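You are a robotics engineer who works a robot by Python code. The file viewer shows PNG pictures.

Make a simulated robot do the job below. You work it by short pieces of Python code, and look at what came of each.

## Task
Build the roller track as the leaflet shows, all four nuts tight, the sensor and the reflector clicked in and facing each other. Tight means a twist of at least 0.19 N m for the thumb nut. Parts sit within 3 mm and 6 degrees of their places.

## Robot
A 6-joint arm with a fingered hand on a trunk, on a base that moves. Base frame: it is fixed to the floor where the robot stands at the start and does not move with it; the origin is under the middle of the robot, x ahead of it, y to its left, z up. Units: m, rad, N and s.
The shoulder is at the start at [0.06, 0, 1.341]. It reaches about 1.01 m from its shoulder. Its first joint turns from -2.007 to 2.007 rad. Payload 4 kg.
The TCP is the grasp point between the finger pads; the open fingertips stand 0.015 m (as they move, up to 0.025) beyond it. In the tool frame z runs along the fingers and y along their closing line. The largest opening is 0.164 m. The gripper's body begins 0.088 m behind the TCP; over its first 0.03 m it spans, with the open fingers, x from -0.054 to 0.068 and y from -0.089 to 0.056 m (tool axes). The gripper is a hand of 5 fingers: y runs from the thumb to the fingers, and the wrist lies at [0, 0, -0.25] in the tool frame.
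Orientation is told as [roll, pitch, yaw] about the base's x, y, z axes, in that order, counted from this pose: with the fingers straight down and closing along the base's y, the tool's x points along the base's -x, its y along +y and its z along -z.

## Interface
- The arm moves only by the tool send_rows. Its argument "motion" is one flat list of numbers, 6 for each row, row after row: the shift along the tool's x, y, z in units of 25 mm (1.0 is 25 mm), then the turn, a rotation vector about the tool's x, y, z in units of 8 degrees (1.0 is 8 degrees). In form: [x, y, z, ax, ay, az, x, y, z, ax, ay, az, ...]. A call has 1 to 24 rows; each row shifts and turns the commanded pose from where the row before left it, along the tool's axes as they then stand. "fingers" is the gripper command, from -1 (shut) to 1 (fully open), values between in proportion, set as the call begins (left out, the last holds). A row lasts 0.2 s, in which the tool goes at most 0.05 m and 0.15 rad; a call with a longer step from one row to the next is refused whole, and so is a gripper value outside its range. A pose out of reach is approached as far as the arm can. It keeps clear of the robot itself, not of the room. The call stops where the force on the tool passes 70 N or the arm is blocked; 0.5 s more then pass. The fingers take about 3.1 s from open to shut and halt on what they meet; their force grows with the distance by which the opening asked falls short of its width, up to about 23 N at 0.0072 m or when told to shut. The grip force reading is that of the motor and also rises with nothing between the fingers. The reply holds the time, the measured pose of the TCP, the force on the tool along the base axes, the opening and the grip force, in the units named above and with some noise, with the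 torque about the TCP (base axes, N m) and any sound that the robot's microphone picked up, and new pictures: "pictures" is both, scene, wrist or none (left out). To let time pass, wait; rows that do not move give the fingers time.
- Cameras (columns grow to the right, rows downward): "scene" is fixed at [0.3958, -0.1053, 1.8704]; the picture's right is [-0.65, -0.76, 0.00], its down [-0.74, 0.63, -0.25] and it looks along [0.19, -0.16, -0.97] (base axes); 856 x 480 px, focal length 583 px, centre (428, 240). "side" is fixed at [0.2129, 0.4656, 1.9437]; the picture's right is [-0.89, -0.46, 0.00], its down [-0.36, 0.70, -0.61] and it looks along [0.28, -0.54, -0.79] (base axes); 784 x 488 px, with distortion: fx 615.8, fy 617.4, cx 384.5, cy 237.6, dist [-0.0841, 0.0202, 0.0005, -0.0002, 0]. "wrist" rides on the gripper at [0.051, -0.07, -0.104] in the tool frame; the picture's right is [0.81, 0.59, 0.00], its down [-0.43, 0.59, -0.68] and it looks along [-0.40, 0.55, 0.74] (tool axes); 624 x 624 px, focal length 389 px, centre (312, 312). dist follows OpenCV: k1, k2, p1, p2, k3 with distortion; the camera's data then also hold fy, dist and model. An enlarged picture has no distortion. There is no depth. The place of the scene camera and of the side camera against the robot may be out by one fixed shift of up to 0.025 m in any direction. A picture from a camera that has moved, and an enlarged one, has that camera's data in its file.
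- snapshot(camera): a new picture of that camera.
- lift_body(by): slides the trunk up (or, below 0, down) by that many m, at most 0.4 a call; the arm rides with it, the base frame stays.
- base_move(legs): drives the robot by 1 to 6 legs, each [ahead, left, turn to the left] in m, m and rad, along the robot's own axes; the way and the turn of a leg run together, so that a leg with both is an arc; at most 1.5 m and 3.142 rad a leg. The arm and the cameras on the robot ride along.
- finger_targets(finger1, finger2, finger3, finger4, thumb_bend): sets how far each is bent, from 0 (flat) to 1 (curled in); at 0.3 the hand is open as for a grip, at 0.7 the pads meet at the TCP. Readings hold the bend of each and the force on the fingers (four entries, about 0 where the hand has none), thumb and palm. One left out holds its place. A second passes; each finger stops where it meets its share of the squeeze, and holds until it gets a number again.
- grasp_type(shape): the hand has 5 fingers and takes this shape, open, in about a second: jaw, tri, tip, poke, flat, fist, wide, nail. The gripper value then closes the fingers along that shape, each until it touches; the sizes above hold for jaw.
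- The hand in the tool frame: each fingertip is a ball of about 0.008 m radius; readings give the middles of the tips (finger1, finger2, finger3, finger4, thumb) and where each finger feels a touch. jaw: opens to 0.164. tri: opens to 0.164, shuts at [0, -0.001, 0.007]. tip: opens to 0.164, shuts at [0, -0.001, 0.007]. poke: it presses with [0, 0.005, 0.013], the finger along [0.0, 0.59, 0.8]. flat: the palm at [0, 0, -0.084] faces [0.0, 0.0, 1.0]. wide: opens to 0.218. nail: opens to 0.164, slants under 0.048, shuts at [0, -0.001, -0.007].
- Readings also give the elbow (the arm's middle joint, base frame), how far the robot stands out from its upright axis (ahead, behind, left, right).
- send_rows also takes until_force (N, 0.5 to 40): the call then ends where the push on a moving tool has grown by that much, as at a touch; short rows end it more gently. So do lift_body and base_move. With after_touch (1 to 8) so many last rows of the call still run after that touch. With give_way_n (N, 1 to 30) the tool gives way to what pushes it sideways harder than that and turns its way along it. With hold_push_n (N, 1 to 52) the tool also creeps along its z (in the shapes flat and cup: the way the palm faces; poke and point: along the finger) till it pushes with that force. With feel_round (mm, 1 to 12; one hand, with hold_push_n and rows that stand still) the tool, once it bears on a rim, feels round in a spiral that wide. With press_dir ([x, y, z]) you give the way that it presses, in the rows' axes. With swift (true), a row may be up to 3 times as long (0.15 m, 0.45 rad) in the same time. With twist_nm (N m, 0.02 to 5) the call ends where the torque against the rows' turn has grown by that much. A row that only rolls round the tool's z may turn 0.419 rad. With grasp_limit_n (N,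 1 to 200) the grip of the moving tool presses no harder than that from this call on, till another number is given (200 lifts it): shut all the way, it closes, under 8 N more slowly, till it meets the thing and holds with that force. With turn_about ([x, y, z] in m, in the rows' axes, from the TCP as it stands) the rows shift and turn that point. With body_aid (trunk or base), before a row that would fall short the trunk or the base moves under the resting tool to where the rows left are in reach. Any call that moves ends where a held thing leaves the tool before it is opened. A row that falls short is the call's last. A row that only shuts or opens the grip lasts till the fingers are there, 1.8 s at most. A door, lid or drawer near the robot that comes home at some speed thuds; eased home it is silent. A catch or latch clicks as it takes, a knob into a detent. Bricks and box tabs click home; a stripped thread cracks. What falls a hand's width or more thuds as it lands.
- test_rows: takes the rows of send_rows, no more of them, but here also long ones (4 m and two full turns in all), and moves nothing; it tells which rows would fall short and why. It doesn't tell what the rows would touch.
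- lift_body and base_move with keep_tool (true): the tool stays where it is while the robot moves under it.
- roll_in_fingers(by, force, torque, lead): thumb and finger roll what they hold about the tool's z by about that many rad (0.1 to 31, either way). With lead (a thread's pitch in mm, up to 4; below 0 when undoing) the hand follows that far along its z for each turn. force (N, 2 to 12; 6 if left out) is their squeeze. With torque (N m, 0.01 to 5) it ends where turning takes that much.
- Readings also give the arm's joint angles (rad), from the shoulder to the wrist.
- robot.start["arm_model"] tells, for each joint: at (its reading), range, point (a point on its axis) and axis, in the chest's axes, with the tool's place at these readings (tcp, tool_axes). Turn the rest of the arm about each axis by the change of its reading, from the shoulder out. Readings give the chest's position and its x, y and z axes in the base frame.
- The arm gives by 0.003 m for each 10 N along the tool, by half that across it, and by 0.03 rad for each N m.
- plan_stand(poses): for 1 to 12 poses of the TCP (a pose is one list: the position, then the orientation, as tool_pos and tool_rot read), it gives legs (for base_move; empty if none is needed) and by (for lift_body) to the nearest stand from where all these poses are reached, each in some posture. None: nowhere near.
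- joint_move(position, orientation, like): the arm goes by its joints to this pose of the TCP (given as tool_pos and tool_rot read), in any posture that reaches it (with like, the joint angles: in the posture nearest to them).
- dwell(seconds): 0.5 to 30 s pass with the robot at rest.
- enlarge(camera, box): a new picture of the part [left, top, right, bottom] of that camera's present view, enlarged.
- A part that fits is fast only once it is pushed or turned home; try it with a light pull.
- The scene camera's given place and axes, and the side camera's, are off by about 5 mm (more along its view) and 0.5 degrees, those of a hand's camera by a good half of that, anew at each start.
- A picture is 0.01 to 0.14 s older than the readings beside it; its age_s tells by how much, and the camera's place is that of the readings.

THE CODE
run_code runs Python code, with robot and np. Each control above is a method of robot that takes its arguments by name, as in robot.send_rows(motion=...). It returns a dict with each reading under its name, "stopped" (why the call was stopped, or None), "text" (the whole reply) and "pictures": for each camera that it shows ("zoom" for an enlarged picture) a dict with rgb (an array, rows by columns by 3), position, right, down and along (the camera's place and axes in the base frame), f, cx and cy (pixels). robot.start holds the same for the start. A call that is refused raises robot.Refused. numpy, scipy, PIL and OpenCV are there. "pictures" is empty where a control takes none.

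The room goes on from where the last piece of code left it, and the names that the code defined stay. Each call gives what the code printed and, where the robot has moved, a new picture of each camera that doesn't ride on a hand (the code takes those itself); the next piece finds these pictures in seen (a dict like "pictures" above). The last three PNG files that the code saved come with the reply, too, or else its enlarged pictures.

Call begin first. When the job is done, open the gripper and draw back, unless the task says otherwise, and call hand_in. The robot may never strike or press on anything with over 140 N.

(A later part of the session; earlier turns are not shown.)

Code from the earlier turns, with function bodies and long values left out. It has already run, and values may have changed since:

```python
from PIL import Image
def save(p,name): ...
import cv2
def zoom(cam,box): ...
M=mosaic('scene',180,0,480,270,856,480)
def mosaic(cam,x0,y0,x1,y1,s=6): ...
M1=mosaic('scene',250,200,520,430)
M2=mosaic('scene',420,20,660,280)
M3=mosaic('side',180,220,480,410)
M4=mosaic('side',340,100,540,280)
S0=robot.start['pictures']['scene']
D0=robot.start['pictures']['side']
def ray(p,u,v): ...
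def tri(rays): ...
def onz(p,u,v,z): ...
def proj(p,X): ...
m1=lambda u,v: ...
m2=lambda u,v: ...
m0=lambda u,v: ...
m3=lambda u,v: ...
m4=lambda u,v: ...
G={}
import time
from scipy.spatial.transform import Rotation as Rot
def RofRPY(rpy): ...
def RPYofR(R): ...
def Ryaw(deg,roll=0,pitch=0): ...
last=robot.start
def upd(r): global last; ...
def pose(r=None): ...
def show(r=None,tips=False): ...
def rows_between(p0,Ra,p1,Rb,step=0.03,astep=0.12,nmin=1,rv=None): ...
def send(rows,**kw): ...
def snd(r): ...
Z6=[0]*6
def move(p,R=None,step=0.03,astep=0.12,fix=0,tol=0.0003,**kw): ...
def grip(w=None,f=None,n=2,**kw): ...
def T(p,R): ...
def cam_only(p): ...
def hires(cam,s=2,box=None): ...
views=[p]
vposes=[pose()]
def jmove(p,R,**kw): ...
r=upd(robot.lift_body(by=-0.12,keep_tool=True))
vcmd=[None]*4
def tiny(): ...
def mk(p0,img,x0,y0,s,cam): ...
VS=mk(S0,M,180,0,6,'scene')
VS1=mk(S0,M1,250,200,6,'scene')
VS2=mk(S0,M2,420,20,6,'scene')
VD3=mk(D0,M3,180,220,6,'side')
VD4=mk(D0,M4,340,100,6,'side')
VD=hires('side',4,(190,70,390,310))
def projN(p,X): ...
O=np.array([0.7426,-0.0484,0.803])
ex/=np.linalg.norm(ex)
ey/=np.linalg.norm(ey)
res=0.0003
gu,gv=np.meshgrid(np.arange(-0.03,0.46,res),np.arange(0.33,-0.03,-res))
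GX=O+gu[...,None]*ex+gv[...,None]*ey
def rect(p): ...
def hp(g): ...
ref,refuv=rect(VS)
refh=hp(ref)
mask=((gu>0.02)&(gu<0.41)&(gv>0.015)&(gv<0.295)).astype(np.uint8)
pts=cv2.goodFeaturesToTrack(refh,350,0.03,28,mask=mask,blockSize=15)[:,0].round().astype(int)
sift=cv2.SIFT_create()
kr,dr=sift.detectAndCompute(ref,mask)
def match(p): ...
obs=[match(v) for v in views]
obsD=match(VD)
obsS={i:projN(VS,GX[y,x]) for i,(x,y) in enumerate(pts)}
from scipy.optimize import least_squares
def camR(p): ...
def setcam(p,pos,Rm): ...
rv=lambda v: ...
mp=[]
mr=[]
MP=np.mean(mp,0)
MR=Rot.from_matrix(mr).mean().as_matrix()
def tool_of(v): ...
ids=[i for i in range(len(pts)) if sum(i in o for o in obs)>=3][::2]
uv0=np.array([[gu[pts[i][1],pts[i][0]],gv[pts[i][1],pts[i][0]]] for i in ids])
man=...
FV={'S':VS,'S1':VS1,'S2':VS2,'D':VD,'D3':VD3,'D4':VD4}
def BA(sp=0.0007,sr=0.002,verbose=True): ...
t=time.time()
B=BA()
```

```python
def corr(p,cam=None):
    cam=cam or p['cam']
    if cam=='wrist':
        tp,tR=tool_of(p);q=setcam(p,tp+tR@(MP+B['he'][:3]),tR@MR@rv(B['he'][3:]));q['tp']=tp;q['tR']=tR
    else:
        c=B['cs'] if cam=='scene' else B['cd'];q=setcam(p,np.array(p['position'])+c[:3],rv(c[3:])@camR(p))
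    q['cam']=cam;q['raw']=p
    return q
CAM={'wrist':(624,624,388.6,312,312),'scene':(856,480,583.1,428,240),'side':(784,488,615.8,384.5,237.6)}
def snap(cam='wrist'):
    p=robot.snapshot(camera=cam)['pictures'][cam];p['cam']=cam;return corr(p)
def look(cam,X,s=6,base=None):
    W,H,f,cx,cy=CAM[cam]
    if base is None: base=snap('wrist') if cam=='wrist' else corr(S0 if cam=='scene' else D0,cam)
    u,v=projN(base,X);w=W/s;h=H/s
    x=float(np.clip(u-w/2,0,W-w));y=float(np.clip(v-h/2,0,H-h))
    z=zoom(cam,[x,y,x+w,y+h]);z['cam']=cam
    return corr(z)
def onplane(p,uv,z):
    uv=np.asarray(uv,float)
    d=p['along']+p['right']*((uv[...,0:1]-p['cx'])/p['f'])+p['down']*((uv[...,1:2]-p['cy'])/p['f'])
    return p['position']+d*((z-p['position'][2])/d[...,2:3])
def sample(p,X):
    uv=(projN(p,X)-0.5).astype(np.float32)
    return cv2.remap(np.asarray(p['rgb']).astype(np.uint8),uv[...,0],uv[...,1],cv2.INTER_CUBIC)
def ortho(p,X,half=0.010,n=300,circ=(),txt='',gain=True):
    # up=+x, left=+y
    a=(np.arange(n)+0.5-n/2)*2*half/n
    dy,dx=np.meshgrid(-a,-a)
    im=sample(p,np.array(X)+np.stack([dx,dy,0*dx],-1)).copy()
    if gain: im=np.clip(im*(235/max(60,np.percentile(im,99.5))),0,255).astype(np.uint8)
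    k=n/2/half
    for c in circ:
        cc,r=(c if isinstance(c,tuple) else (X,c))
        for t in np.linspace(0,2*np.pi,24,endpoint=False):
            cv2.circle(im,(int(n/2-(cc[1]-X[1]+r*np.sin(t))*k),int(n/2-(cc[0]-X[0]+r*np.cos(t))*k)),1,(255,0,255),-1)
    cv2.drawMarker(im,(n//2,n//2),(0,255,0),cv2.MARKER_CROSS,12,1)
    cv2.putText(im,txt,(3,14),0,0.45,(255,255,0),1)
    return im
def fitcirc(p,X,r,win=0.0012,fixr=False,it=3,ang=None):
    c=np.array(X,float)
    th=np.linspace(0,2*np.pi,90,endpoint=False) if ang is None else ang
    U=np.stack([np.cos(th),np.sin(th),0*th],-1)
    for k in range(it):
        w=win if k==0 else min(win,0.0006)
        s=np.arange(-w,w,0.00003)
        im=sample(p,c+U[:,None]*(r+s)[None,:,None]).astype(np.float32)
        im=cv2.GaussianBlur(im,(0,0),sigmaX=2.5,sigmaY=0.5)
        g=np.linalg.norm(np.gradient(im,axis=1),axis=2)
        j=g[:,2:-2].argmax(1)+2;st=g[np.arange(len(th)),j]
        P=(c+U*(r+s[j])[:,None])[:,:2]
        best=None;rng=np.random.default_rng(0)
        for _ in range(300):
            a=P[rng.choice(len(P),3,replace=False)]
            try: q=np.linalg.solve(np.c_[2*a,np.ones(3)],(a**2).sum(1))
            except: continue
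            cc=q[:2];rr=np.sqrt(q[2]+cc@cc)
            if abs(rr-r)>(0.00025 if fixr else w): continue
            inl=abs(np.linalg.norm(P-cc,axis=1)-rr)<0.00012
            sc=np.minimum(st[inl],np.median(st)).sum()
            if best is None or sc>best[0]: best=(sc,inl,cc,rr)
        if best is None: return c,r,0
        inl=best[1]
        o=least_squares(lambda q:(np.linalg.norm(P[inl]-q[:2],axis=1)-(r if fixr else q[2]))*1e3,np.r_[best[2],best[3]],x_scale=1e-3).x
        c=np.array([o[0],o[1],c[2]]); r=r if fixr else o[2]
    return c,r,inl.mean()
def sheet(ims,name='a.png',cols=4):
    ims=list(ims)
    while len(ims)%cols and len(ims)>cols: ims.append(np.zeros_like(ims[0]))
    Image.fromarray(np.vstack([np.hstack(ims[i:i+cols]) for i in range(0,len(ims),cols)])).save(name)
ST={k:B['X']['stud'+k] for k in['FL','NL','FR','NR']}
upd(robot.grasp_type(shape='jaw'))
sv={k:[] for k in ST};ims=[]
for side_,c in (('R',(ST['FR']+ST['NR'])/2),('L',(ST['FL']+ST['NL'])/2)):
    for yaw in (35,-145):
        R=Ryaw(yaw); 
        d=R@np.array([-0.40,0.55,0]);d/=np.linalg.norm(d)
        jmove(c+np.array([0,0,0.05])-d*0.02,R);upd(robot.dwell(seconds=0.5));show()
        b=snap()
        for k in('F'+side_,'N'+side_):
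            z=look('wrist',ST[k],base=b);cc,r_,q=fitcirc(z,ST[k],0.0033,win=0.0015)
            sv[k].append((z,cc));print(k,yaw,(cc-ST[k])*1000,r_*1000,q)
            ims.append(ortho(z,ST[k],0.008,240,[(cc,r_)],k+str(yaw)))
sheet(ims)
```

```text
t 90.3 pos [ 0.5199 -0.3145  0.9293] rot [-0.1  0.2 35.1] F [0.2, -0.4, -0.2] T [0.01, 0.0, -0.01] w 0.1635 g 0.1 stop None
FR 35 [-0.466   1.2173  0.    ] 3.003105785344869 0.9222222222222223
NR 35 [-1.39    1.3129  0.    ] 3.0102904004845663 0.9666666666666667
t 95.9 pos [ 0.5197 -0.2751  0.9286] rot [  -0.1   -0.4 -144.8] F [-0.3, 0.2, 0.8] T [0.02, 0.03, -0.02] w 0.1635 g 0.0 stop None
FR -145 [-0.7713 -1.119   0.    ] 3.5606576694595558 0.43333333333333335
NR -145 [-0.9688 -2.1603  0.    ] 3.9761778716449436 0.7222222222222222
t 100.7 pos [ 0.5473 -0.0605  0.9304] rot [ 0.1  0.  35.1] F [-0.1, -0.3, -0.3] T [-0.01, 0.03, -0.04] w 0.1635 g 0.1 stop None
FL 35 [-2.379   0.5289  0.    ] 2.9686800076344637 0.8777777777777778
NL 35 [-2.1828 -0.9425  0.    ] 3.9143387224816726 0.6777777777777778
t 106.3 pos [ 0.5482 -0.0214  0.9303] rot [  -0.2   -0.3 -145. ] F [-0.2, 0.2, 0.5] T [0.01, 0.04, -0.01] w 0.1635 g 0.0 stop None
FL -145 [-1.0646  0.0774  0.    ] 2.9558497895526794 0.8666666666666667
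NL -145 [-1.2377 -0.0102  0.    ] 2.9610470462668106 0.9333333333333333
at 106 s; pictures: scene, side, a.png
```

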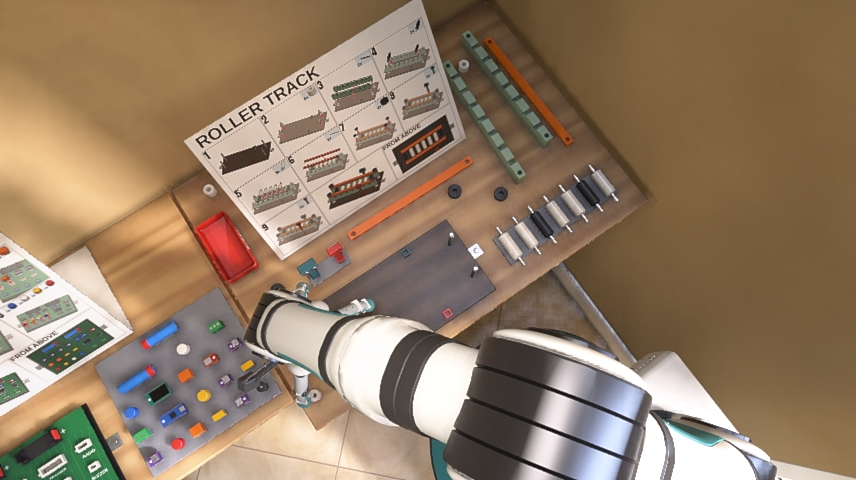

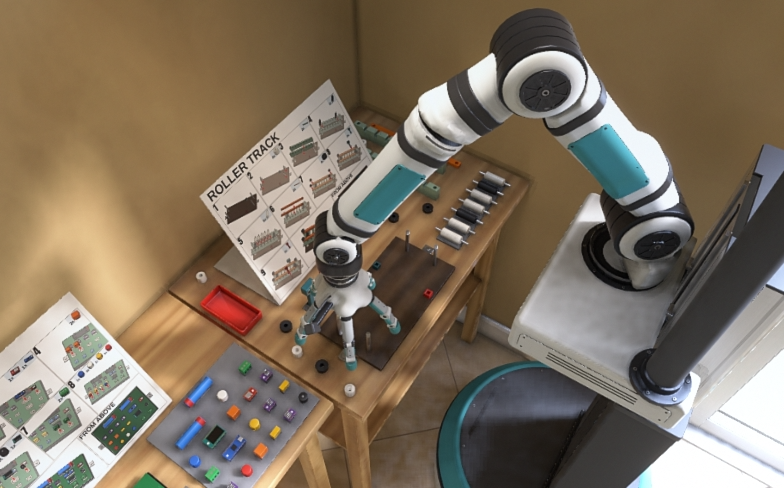

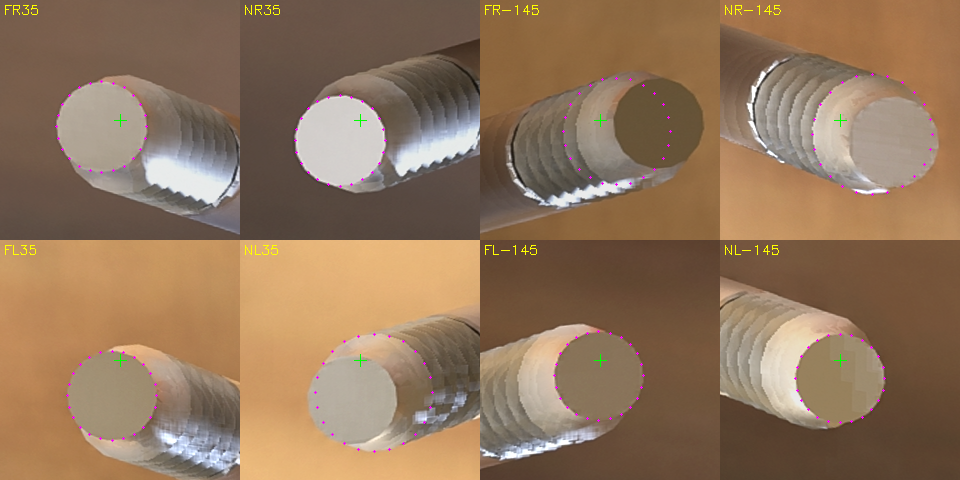

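```python
guess={('FR',1):(-0.1e-3,-3.9e-3),('NR',1):(-1.3e-3,-3.6e-3),('NL',0):(-2.6e-3,0.5e-3)}
extra=[] # (raw view, [(name,uv)], cmd)
order=[('R',0),('R',1),('L',0),('L',1)]
for sd,j in order:
    c=(ST['F'+sd]+ST['N'+sd])/2;R=Ryaw((35,-145)[j]);d=R@np.array([-0.40,0.55,0]);d/=np.linalg.norm(d)
    base=None;ob=[]
    for k in('F'+sd,'N'+sd):
        z,cc=sv[k][j]
        if (k,j) in guess:
            cc,r_,q=fitcirc(z,ST[k]+np.r_[guess[(k,j)],0],0.003,win=0.0005);print(k,j,(cc-ST[k])*1e3,r_,q)
        u=projN(z,cc);u=(u-[z['cx'],z['cy']])/z['f']*1165.8+936
        ob.append(('stud'+k,u-0.5))
    v=dict(cam_only(z['raw']),f=1165.8,cx=936,cy=936)
    views.append(v);obs.append({});vcmd.append((c+np.array([0,0,0.05])-d*0.02,R))
    for n,u in ob: man[n].append((len(views)-1,u))
import inspect
def BA(sp=0.0007,sr=0.0015,verbose=True):
    nv=len(views);names=list(man)
    def unpack(x):
        return x[:6],x[6:12],x[12:18],x[18:21],x[21:21+6*nv].reshape(nv,6),x[21+6*nv:21+6*nv+2*len(ids)].reshape(-1,2),x[21+6*nv+2*len(ids):].reshape(-1,3)
    tls=[tool_of(v) for v in views]
    oi=[np.array([j for j,i in enumerate(ids) if i in o],int) for o in obs+[obsS,obsD]]
    ou=[np.array([o[ids[j]] for j in jj]).reshape(-1,2) for o,jj in zip(obs+[obsS,obsD],oi)]
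    def cams(x):
        he,cs,cd,pl,dv,uv,mx=unpack(x);C={}
        for k,v in enumerate(views):
            tp,tR=tls[k];tR=rv(dv[k,3:])@tR;tp=tp+dv[k,:3]
            C[k]=setcam(v,tp+tR@(MP+he[:3]),tR@MR@rv(he[3:]))
        for k,v in FV.items():
            c=cs if k[0]=='S' else cd
            C[k]=setcam(v,v['position']+c[:3],rv(c[3:])@camR(v))
        return C
    ez=np.cross(ex,ey)
    def f(x):
        he,cs,cd,pl,dv,uv,mx=unpack(x);C=cams(x)
        X=O+uv[:,:1]*ex+uv[:,1:]*ey+(pl[0]+pl[1]*uv[:,:1]+pl[2]*uv[:,1:])*ez
        out=[]
        for k,jj,u in zip(list(range(nv))+['S','D'],oi,ou): out.append(((projN(C[k],X[jj])-u)/0.25).ravel())
        for n,X_ in zip(names,mx):
            for k,u in man[n]: out.append((projN(C[k],X_)-np.array(u)-0.5)/(0.4 if isinstance(k,int) and k>10 else 0.8))
        P=dict(zip(names,mx))
        for grp in (['studFL','studFR','studNR','studNL'],['railA_n','railB_n','railB_f'],['stripA_r','stripA_l'],['sp2','sp3','sp4']):
            zz=np.array([P[g][2] for g in grp]);out.append((zz-zz.mean())/0.0002)
        out+=[dv[:,:3].ravel()/sp,dv[:,3:].ravel()/sr,he[:3]/0.003,he[3:]/0.005,cs[:3]/0.03,cs[3:]/0.02,cd[:3]/0.03,cd[3:]/0.02]
        e=np.array([tls[k][0]+dv[k,:3]-vcmd[k][0] for k in range(nv) if vcmd[k] is not None]);out.append(e.ravel()/0.0008)
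        return np.concatenate(out)
    x0=np.concatenate([np.zeros(21+6*nv),uv0.ravel(),np.array([B['X'].get(n,G.get(n,[0.69,-0.18,0.8])) for n in names]).ravel()])
    s=least_squares(f,x0,x_scale=1e-3,max_nfev=15)
    s=least_squares(f,s.x,x_scale=1e-3,loss='soft_l1',f_scale=2,max_nfev=25)
    he,cs,cd,pl,dv,uv,mx=unpack(s.x)
    cov=np.linalg.inv(s.jac.T@s.jac)
    if verbose:
        print('rms',np.sqrt(np.mean(s.fun**2)));print('he',he*1000,'+-',np.sqrt(np.diag(cov))[:6]*1000);print('scene',cs*1000,'side',cd*1000)
        for k in range(nv):
            print(k,np.round(dv[k]*1e3,2),'' if vcmd[k] is None else ('true-cmd',np.round((tls[k][0]+dv[k,:3]-vcmd[k][0])*1e3,2),np.round(Rot.from_matrix(rv(dv[k,3:])@tls[k][1]@vcmd[k][1].T).as_rotvec()*1000,1)))
        C=cams(s.x)
        for n,X_ in zip(names,mx): print(n,X_,round(float(np.abs([projN(C[k],X_)-u-0.5 for k,u in man[n]]).max()),1))
    return dict(he=he,cs=cs,cd=cd,pl=pl,dv=dv,X=dict(zip(names,mx)),C=cams(s.x),uv=uv,tls=tls)
B=BA()
ST={k:B['X']['stud'+k] for k in['FL','NL','FR','NR']}
print([np.linalg.norm(ST[a]-ST[b]) for a,b in(('FL','FR'),('NL','NR'),('FL','NL'),('FR','NR'),('FL','NR'),('FR','NL'))])
tiny()
```

```text
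FR 1 [-0.2236 -3.9135  0.    ] 0.0030002766088914443 0.9888888888888889
NR 1 [-1.4695 -3.5633  0.    ] 0.0029994135586814824 0.9
NL 0 [-2.6415  0.5159  0.    ] 0.002964594178571893 0.9222222222222223
rms 0.26434212047067723
he [-0.6497  0.256  -2.5957 -1.6811 -3.3893 -2.9253] +- [0.3088 0.3204 0.9777 0.8063 1.1851 1.1529]
scene [ -3.8578  -0.2388 -17.7314   3.5219   5.834   -5.3716] side [ -1.5169   0.0091 -12.5953  -2.0953  -4.0951   1.2465]
0 [ 0.12 -0.45  1.35 -0.55 -0.81  0.73] 
1 [ 0.03 -1.16 -0.07 -0.06 -0.33  0.75] 
2 [-0.12 -0.74  0.4   0.29  0.79 -0.23] 
3 [-0.48 -0.91  0.25  0.82 -0.39  0.57] 
4 [ 0.5  -0.53 -0.21 -1.33  0.32  0.98] ('true-cmd', array([-0.4 ,  0.37,  0.28]), array([-1.2,  2.6, -4.4]))
5 [-0.52 -0.31  0.75  0.84  0.23 -1.29] ('true-cmd', array([ 0.38,  0.88, -0.05]), array([ 3.1,  3.1, -2.4]))
6 [-0.87 -0.34  0.43 -0.9   0.1   0.01] ('true-cmd', array([-0.27,  0.71, -0.37]), array([-5.2,  1.6, -4. ]))
7 [ 0.17  0.06 -0.27 -0.26 -0.46 -1.69] ('true-cmd', array([ 0.43,  0.53, -0.33]), array([ 1.2, -2.2, -3.7]))
8 [-0.64  0.44  0.1   0.6  -0.37 -0.78] ('true-cmd', array([0.15, 0.8 , 0.14]), array([-4.6, -0.4, -2.4]))
9 [ 0.31 -0.81 -0.05  0.33 -0.18  0.89] ('true-cmd', array([0.05, 0.45, 0.65]), array([-0.5, -2.3, -2.8]))
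10 [ 0.31  0.74  0.49 -1.98  1.24  0.14] ('true-cmd', array([ 0.1 ,  0.42, -0.29]), array([-4.2,  1.1, -2.4]))
11 [-0.19 -0.46 -0.36 -0.02  0.09 -0.06] ('true-cmd', array([-0.1 ,  0.79, -0.34]), array([-2.3,  4.8,  0.9]))
12 [ 0.61  0.98 -1.06  0.42  0.14  0.22] ('true-cmd', array([-0.59,  0.53, -0.76]), array([-0.4,  6.8,  5.1]))
13 [ 1.1  -0.69 -0.1  -0.08 -0.12 -0.19] ('true-cmd', array([-0.17,  0.57, -0.42]), array([1.9, 1.5, 1.4]))
14 [ 0.68 -0.74  0.12 -0.12 -0.08 -0.12] ('true-cmd', array([-0.78,  0.08, -0.5 ]), array([-3. ,  7.6, -0. ]))
studFL [ 0.5829 -0.0455  0.8804] 0.5
studFR [ 0.5546 -0.2994  0.8804] 1.8
studNR [ 0.4831 -0.2916  0.8804] 1.0
studNL [ 0.5112 -0.0377  0.8805] 0.5
plFR [ 0.595  -0.3249  0.8099] 1.2
plNR [ 0.4381 -0.3077  0.8103] 1.3
plFL [ 0.6273 -0.0295  0.8104] 1.4
railA_n [ 0.5697 -0.4826  0.8358] 0.3
railB_n [ 0.5909 -0.5714  0.8359] 0.5
railB_f [ 0.8447 -0.5993  0.8359] 0.6
stripA_r [ 0.6559 -0.4312  0.8096] 0.2
stripA_l [ 0.6858 -0.1773  0.8097] 0.2
nut3 [ 0.6259 -0.3736  0.8136] 0.4
nut4 [ 0.5654 -0.4358  0.8145] 0.4
sp4 [ 0.8113 -0.5598  0.8169] 1.3
sp2 [0.5039 0.0541 0.8169] 0.5
sp3 [ 0.9263 -0.0247  0.8169] 0.6
[np.float64(0.25548624872075026), np.float64(0.2554246477230976), np.float64(0.07209870549558414), np.float64(0.07198115536152128), np.float64(0.2654979470616158), np.float64(0.2653399807568506)]
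at 106 s; pictures: t.png
```

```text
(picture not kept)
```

```python
cS,cS1,cS2,cD3,cD4=[corr(v) for v in(VS,VS1,VS2,VD3,VD4)]
ZT=0.8008
SP={};NU={};ims=[]
for n,c,u in(('sp1',cS1,(164,757)),('sp2',cS1,(385,1173)),('sp3',cS,(171,1136)),('sp4',cS2,(263,265))):
    X=onplane(c,np.array(u)+0.5,0.8168);a=fitcirc(c,X,0.0045,0.001);b_=fitcirc(c,X,0.010,0.001);print(n,X,a,b_);SP[n]=X
    ims.append(ortho(c,X,0.018,240,[(a[0],a[1]),(b_[0],b_[1])],n))
for n,c,u in(('n1',cS1,(164,543)),('n2',cS1,(280,930)),('n3',cS2,(208,1024)),('n4',cS2,(486,1040))):
    X=onplane(c,np.array(u)+0.5,0.814);a=fitcirc(c,X,0.0042,0.001);b_=fitcirc(c,X,0.013,0.001);print(n,X,a,b_);NU[n]=X
    ims.append(ortho(c,X,0.018,240,[(a[0],a[1]),(b_[0],b_[1])],n))
sheet(ims)
# plan view of the bench
def plan(p,z,x0,x1,y0,y1,res=0.001):
    xs=np.arange(x1,x0,-res);ys=np.arange(y1,y0,-res)
    Y,X=np.meshgrid(ys,xs);im=sample(p,np.stack([X,Y,0*X+z],-1)).copy()
    for x in np.arange(np.ceil(x0/0.05)*0.05,x1,0.05):
        i=int((x1-x)/res);im[i,::3]=(0,255,255);cv2.putText(im,'%.2f'%x,(0,i-2),0,0.4,(255,255,255),1)
    for y in np.arange(np.ceil(y0/0.05)*0.05,y1,0.05):
        i=int((y1-y)/res);im[::3,min(i,im.shape[1]-1)]=(0,255,255);cv2.putText(im,'%.2f'%y,(i+1,12),0,0.4,(255,255,255),1)
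    return im
cS0=corr(dict(S0),'scene')
Image.fromarray(plan(cS0,ZT,0.33,1.03,-0.78,0.25,0.0008)).save('b.png')
for n,a,b_ in(('TL',(184.4,140.3),(199.5,196)),('TR',(420,-3),(330,78.5))): print(n)
print('leafBL',tri([ray(cS1,191.5,362.5),ray(cD3,595.5,514.5)]),'leafBR',tri([ray(cS2,277.5,708.5),ray(cD4,271.5,508.5)]))
cD=corr(VD);save(VD,'c.png')
```

```text
sp1 [0.6395 0.0309 0.8168] (array([0.6396, 0.0309, 0.8168]), np.float64(0.00445479210889931), np.float64(0.7333333333333333)) (array([0.6396, 0.0309, 0.8168]), np.float64(0.010041972905640862), np.float64(0.6555555555555556))
sp2 [0.5038 0.0542 0.8168] (array([0.5039, 0.0543, 0.8168]), np.float64(0.00445612633575561), np.float64(0.7444444444444445)) (array([0.5039, 0.0542, 0.8168]), np.float64(0.010035747175631923), np.float64(0.7333333333333333))
sp3 [ 0.9265 -0.0248  0.8168] (array([ 0.9264, -0.0247,  0.8168]), np.float64(0.0045149024894634), np.float64(1.0)) (array([ 0.9264, -0.0248,  0.8168]), np.float64(0.009981014270763889), np.float64(0.9333333333333333))
sp4 [ 0.8116 -0.5599  0.8168] (array([ 0.8116, -0.5599,  0.8168]), np.float64(0.004510908868786783), np.float64(1.0)) (array([ 0.8116, -0.5599,  0.8168]), np.float64(0.009985851119597836), np.float64(1.0))
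n1 [ 0.6911 -0.0072  0.814 ] (array([ 0.6913, -0.0073,  0.814 ]), np.float64(0.0043564172049020515), np.float64(0.6555555555555556)) (array([ 0.6912, -0.0072,  0.814 ]), np.float64(0.013094208273688948), np.float64(0.5333333333333333))
n2 [0.5781 0.0358 0.814 ] (array([0.5782, 0.036 , 0.814 ]), np.float64(0.004361404001283624), np.float64(0.6444444444444445)) (array([0.5782, 0.0359, 0.814 ]), np.float64(0.013113004060384462), np.float64(0.6111111111111112))
n3 [ 0.626  -0.3734  0.814 ] (array([ 0.6258, -0.3733,  0.814 ]), np.float64(0.00433999468953174), np.float64(0.6666666666666666)) (array([ 0.6259, -0.3736,  0.814 ]), np.float64(0.012817956708127621), np.float64(0.5))
n4 [ 0.5656 -0.4359  0.814 ] (array([ 0.5656, -0.436 ,  0.814 ]), np.float64(0.0043784845698878645), np.float64(0.6666666666666666)) (array([ 0.5657, -0.4363,  0.814 ]), np.float64(0.012851577932794907), np.float64(0.5111111111111111))
TL
TR
leafBL (array([ 0.7335, -0.0461,  0.8038]), [0.00018709111154149584, 0.0001870911115412804]) leafBR (array([ 0.6954, -0.4648,  0.8007]), [7.523533217154871e-05, 7.523533217133602e-05])
at 106 s; pictures: a.png, b.png, c.png
```

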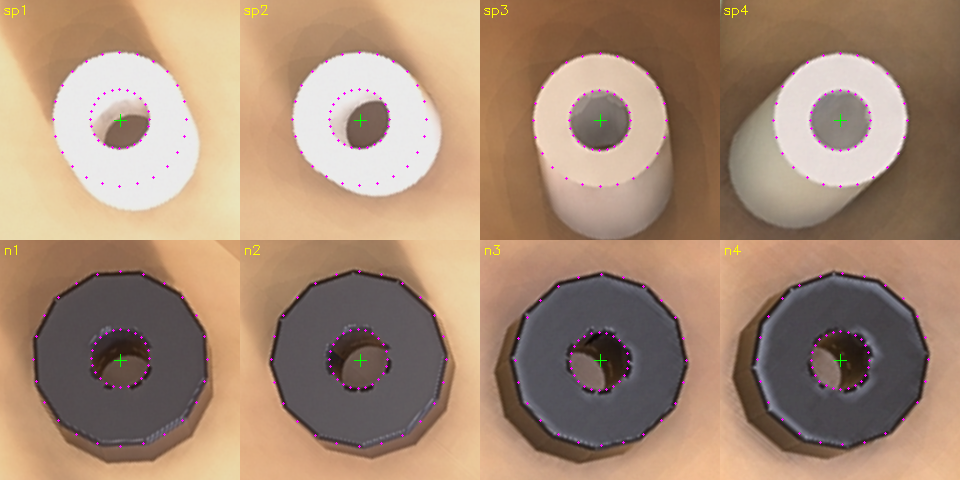

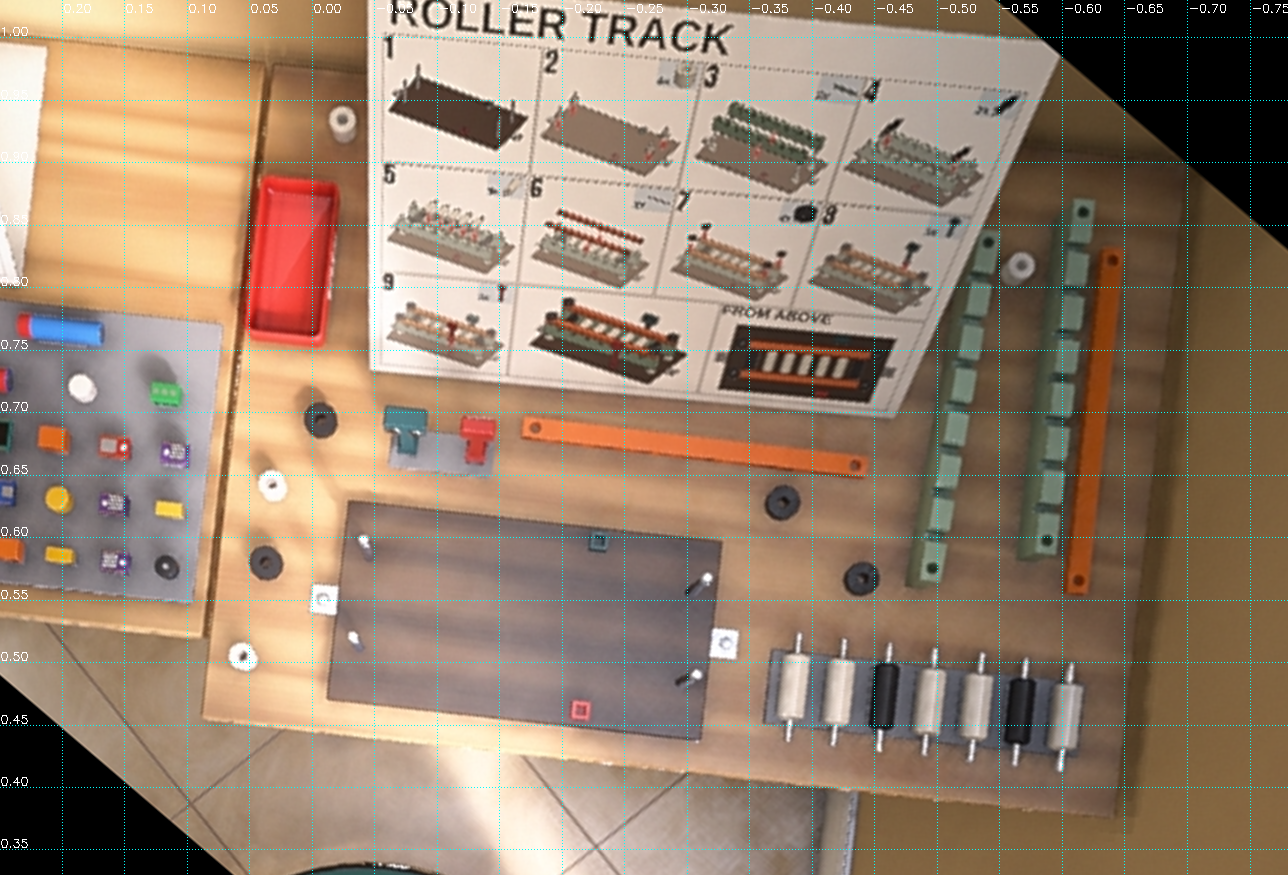

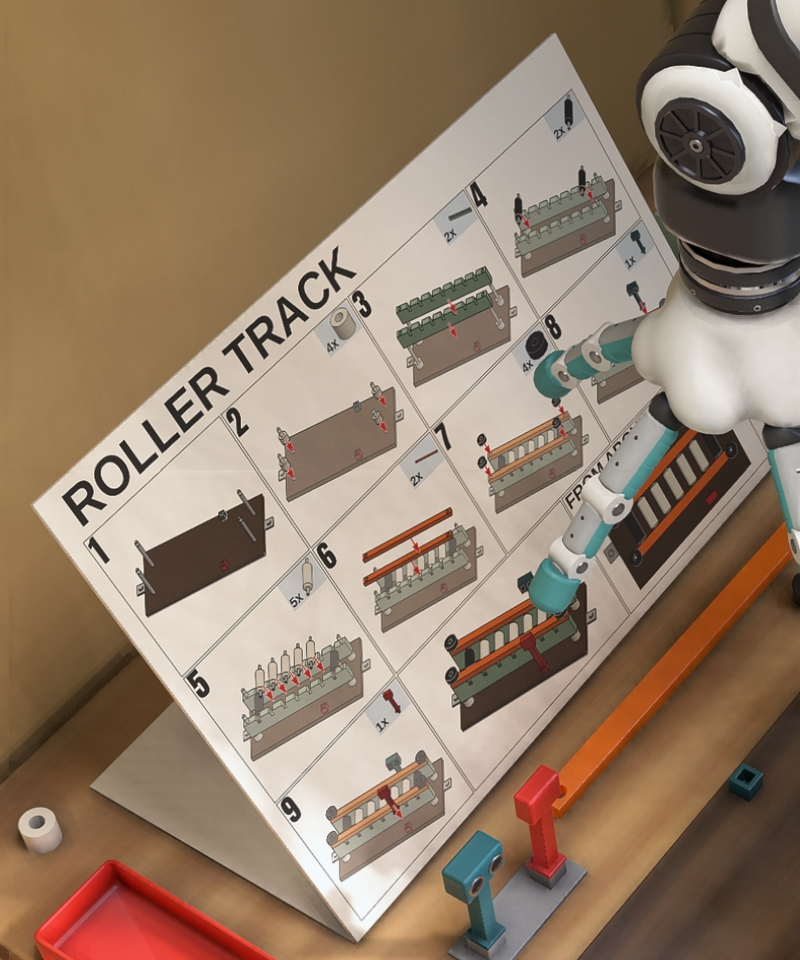

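```python
CMD=[None,None]
def jm(p,R,**kw):
    r=jmove(p,R,**kw);CMD[0]=np.array(p,float);CMD[1]=R.copy();return r
def sync(): CMD[0],CMD[1]=pose()
def go(p,R=None,step=0.03,astep=0.12,nmin=1,tail=0,**kw):
    if R is None: R=CMD[1]
    p=np.array(p,float)
    r=send(rows_between(CMD[0],CMD[1],p,R,step,astep,nmin)+[Z6]*tail,**kw)
    if r['stopped'] or 'short' in r['text']: sync()
    else: CMD[0]=p;CMD[1]=R.copy()
    return r
def rel(d,**kw): return go(CMD[0]+np.array(d,float),**kw)
def profile(p,tp,tR,n=500):
    a=(np.arange(n)+0.5)/n*0.2
    Y,Z=np.meshgrid(0.07-a,-0.17+a)
    im=sample(p,tp+Y[...,None]*tR[:,1]+Z[...,None]*tR[:,2]).copy()
    for v in np.arange(-0.12,0.07,0.02):
        i=int((0.07-v)/0.2*n);im[::4,i]=(255,255,0);cv2.putText(im,'%d'%round(v*1e3),(i+1,10),0,0.35,(255,255,255),1)
    for v in np.arange(-0.16,0.03,0.02):
        i=int((v+0.17)/0.2*n);im[i,::4]=(255,255,0);cv2.putText(im,'%d'%round(v*1e3),(0,i-1),0,0.35,(255,255,255),1)
    return im
jm([0.55,-0.12,0.98],Ryaw(-145)); 
Rv=Rot.from_rotvec(np.radians(-25)*np.array([np.cos(np.radians(29)),np.sin(np.radians(29)),0])).as_matrix()@Ryaw(-241)
jm([0.55,-0.12,0.98],Rv);show();print(last['joint angles'])
ims=[]
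for sh,w in(('jaw',0.028),('tri',0.02),('nail',0.02)):
    upd(robot.grasp_type(shape=sh));grip(w=w);upd(robot.dwell(seconds=0.5));show(tips=True)
    z=look('side',CMD[0]-0.07*CMD[1][:,2],s=3);ims.append(profile(z,*CMD))
sheet(ims)
```

```text
t 113.4 pos [ 0.5497 -0.1197  0.9787] rot [  0.2  25.2 119.1] F [1.1, -0.6, 0.2] T [0.02, 0.02, 0.0] w 0.1635 g 0.2 stop None
[-0.649, 0.419, 0.0, 2.161, -0.707, 0.714, -2.522]
t 118.5 pos [ 0.5497 -0.1197  0.9788] rot [  0.2  25.2 119. ] F [-0.8, -0.1, 0.5] T [0.01, -0.02, 0.03] w 0.0275 g 0.1 stop None
  bend [0.63, 0.63, 0.63, 0.63, 0.63] ff [0.0, 0.0, 0.1, 0.0, 0.1, 0.0] 
  tips [[0.0206, -0.0075, 0.0073], [0.0124, 0.018, 0.007], [-0.0135, 0.0186, 0.0072], [-0.0204, -0.0071, 0.0065], [0.0, -0.0212, 0.0054]]
t 123.7 pos [ 0.5497 -0.1197  0.9788] rot [  0.2  25.2 119. ] F [0.6, 0.8, -0.9] T [-0.05, 0.01, -0.02] w 0.0207 g 0.0 stop None
  bend [0.0, 0.66, 0.66, 0.0, 0.65] ff [0.0, 0.0, 0.1, 0.0, 0.0, 0.0] 
  tips [[0.1127, -0.037, -0.0108], [0.0103, 0.0143, 0.0067], [-0.01, 0.0137, 0.0059], [-0.1137, -0.0375, -0.0112], [-0.0004, -0.0181, 0.0057]]
t 128.6 pos [ 0.5497 -0.1197  0.9788] rot [  0.2  25.2 119. ] F [0.2, -0.8, 0.0] T [0.01, 0.05, -0.03] w 0.0209 g 0.1 stop None
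  bend [0.0, 0.71, 0.71, 0.0, 0.59] ff [0.1, 0.0, 0.0, 0.0, 0.0, 0.0] 
  tips [[0.1127, -0.037, -0.0108], [0.0106, 0.0148, -0.0077], [-0.0096, 0.0155, -0.0081], [-0.1137, -0.0375, -0.0112], [-0.0001, -0.0176, -0.0084]]
at 129 s; pictures: scene, side, a.png
```

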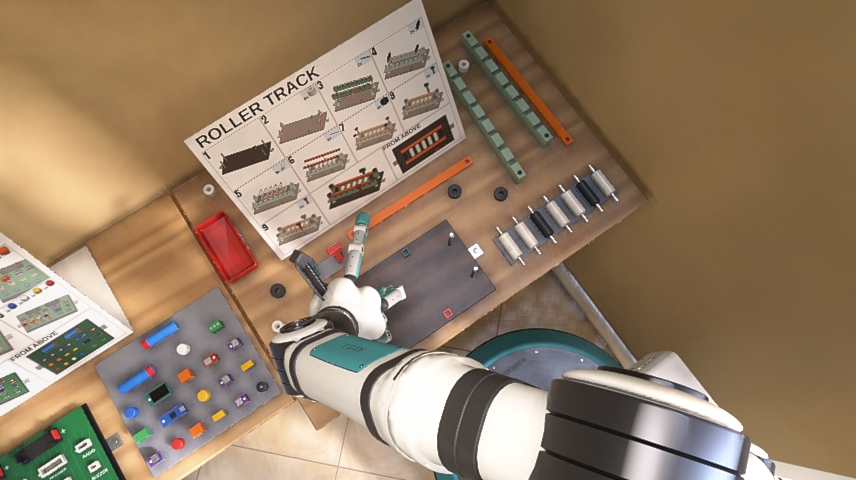

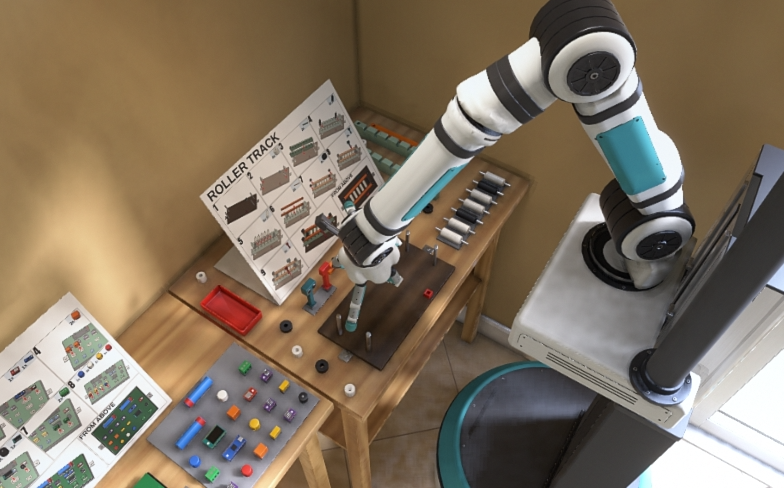

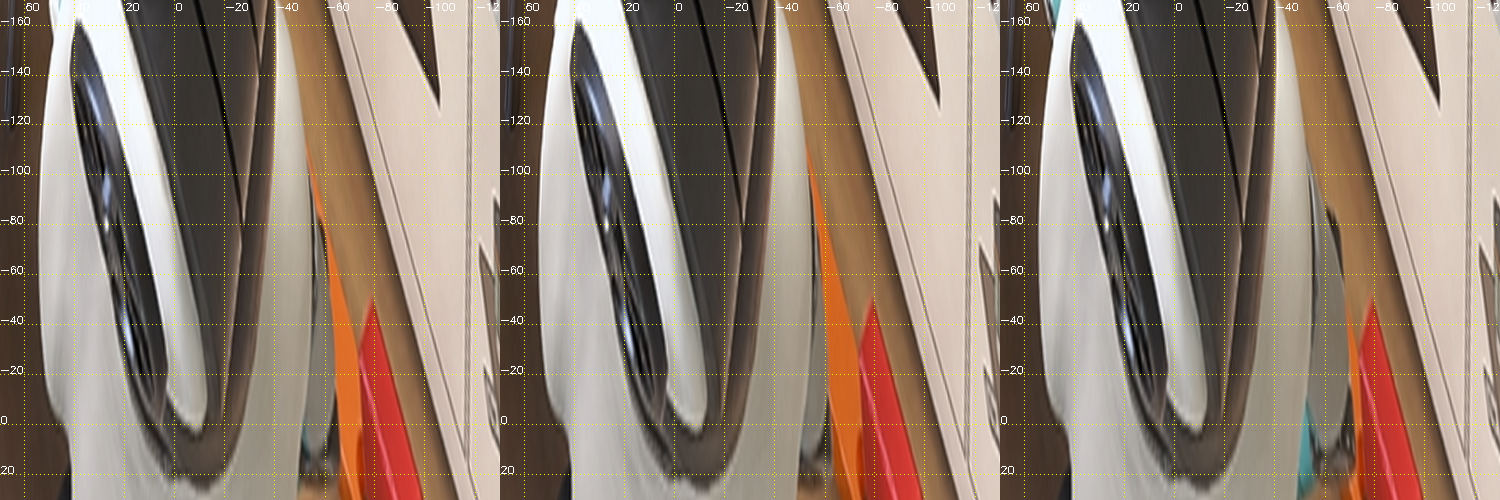

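```python
Rv=Rot.from_rotvec(np.radians(30)*np.array([np.cos(np.radians(29)),np.sin(np.radians(29)),0])).as_matrix()@Ryaw(-241)
jm([0.55,-0.12,1.02],Rv);show();print(last['joint angles'])
ims=[]
for sh,w in(('nail',0.02),('tri',0.02),('jaw',0.028)):
    upd(robot.grasp_type(shape=sh));grip(w=w);upd(robot.dwell(seconds=0.5))
    z=look('side',CMD[0]-0.07*CMD[1][:,2],s=3);ims.append(profile(z,*CMD))
sheet(ims)
```

```text
t 135.9 pos [ 0.5494 -0.12    1.0192] rot [  0.1 -29.9 118.9] F [0.5, -0.4, 0.9] T [-0.02, 0.0, 0.02] w 0.0208 g 0.1 stop None
[-0.147, 0.447, 0.0, 1.998, 0.55, 1.019, 2.311]
at 154 s; pictures: scene, side, a.png
```

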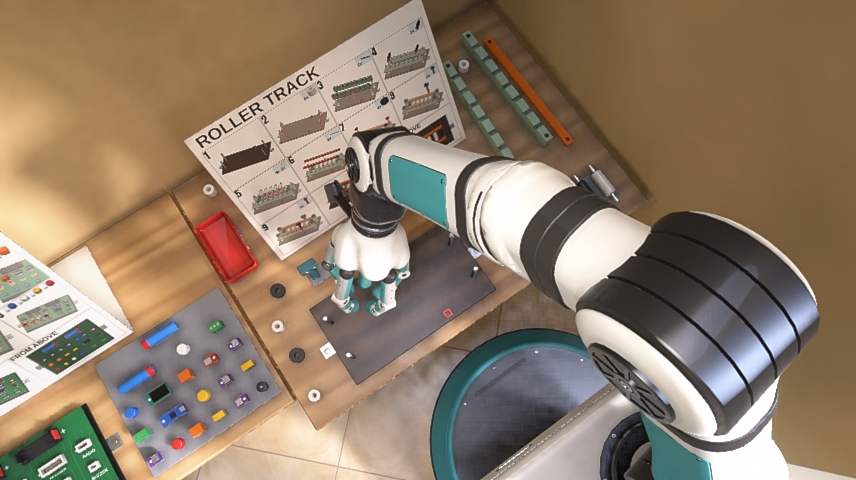

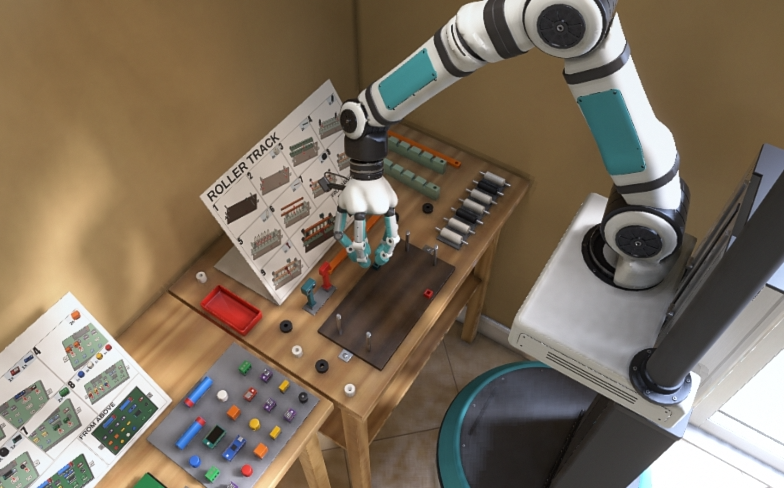

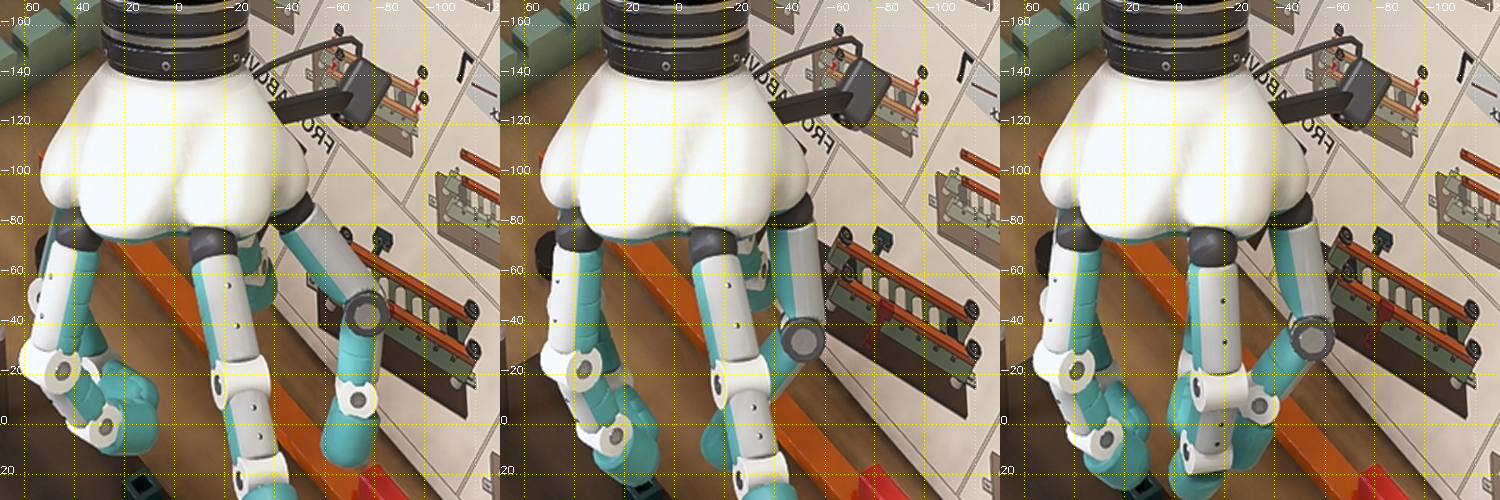

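```python
ims=[]
upd(robot.grasp_type(shape='jaw'))
for kw in (dict(finger1=1,finger4=1),dict(finger2=0.62,finger3=0.62,thumb_bend=0.62),dict(finger2=0.72,finger3=0.72,thumb_bend=0.72)):
    upd(robot.finger_targets(**kw));upd(robot.dwell(seconds=2.5));show(tips=True)
    z=look('side',CMD[0]-0.07*CMD[1][:,2],s=3);ims.append(profile(z,*CMD))
    if len(ims)==2: save(snap(),'b.png')
sheet(ims)
for b in (0.62,0.5,0.3,0.1):
    upd(robot.finger_targets(finger2=b,finger3=b,thumb_bend=b));upd(robot.dwell(seconds=1));show(tips=True)
```

```text
t 158.3 pos [ 0.5495 -0.1201  1.0192] rot [  0.  -29.9 119.1] F [0.2, 0.1, 0.2] T [-0.02, 0.02, -0.01] w 0.0455 g 0.0 stop None
  bend [0.77, 0.47, 0.47, 0.77, 0.46] ff [0.0, 0.0, 0.1, 0.1, 0.0, 0.0] 
  tips [[0.0047, 0.0009, -0.0116], [0.0328, 0.0451, 0.007], [-0.0332, 0.0445, 0.0068], [-0.0052, 0.0009, -0.0108], [-0.0003, -0.0558, 0.0081]]
t 162.1 pos [ 0.5495 -0.1201  1.0192] rot [  0.  -29.9 119.1] F [-0.2, 0.6, 0.4] T [0.0, 0.0, 0.0] w 0.0172 g 0.0 stop None
  bend [0.77, 0.62, 0.62, 0.77, 0.62] ff [0.0, 0.1, 0.1, 0.0, 0.0, 0.0] 
  tips [[0.0047, 0.0009, -0.0116], [0.0143, 0.0201, 0.0057], [-0.015, 0.0199, 0.0079], [-0.0052, 0.0009, -0.0108], [0.0004, -0.0249, 0.0075]]
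t 165.6 pos [ 0.5495 -0.1201  1.0192] rot [  0.  -29.9 119.1] F [0.1, 0.1, 0.2] T [0.0, -0.03, -0.01] w 0.0041 g 0.1 stop None
  bend [0.77, 0.7, 0.7, 0.77, 0.71] ff [0.1, 0.0, 0.1, 0.1, 0.0, 0.0] 
  tips [[0.0047, 0.0009, -0.0116], [0.0072, 0.006, 0.0068], [-0.0065, 0.0074, 0.0054], [-0.0052, 0.0009, -0.0108], [-0.0003, -0.0063, 0.0049]]
t 167.9 pos [ 0.5495 -0.1201  1.0192] rot [  0.  -29.9 119.1] F [-0.6, -0.4, 0.0] T [0.05, 0.0, 0.0] w 0.0163 g 0.1 stop None
  bend [0.77, 0.62, 0.62, 0.77, 0.62] ff [0.1, 0.1, 0.1, 0.0, 0.0, 0.0] 
  tips [[0.0047, 0.0009, -0.0116], [0.0133, 0.0205, 0.0075], [-0.0138, 0.0201, 0.0069], [-0.0052, 0.0009, -0.0108], [0.0001, -0.0241, 0.0055]]
t 170.1 pos [ 0.5495 -0.1201  1.0192] rot [  0.  -29.9 119.1] F [0.8, 0.3, -0.4] T [-0.02, -0.04, 0.02] w 0.0383 g 0.1 stop None
  bend [0.77, 0.5, 0.5, 0.77, 0.5] ff [0.0, 0.1, 0.0, 0.0, 0.0, 0.0] 
  tips [[0.0047, 0.0009, -0.0116], [0.0288, 0.04, 0.0067], [-0.0295, 0.0394, 0.0074], [-0.0052, 0.0009, -0.0108], [0.0002, -0.0488, 0.0056]]
t 172.3 pos [ 0.5495 -0.1201  1.0192] rot [  0.  -29.9 119.1] F [-0.3, 0.4, 0.6] T [0.04, 0.02, -0.01] w 0.0822 g 0.0 stop None
  bend [0.77, 0.3, 0.3, 0.77, 0.3] ff [0.0, 0.1, 0.1, 0.0, 0.0, 0.0] 
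  tips [[0.0047, 0.0009, -0.0116], [0.0533, 0.0736, 0.0067], [-0.0513, 0.0727, 0.0068], [-0.0052, 0.0009, -0.0108], [-0.0003, -0.0936, 0.0057]]
t 174.4 pos [ 0.5495 -0.1201  1.0192] rot [  0.  -29.9 119.1] F [-0.2, 0.6, 0.2] T [-0.01, -0.01, 0.01] w 0.1058 g 0.1 stop None
  bend [0.77, 0.1, 0.1, 0.77, 0.3] ff [0.0, 0.1, 0.0, 0.1, 0.0, 0.0] 
  tips [[0.0047, 0.0009, -0.0116], [0.0673, 0.0933, -0.0077], [-0.0672, 0.0915, -0.0076], [-0.0052, 0.0009, -0.0108], [0.0001, -0.1203, -0.0126]]
at 174 s; pictures: scene, side, b.png, a.png
```

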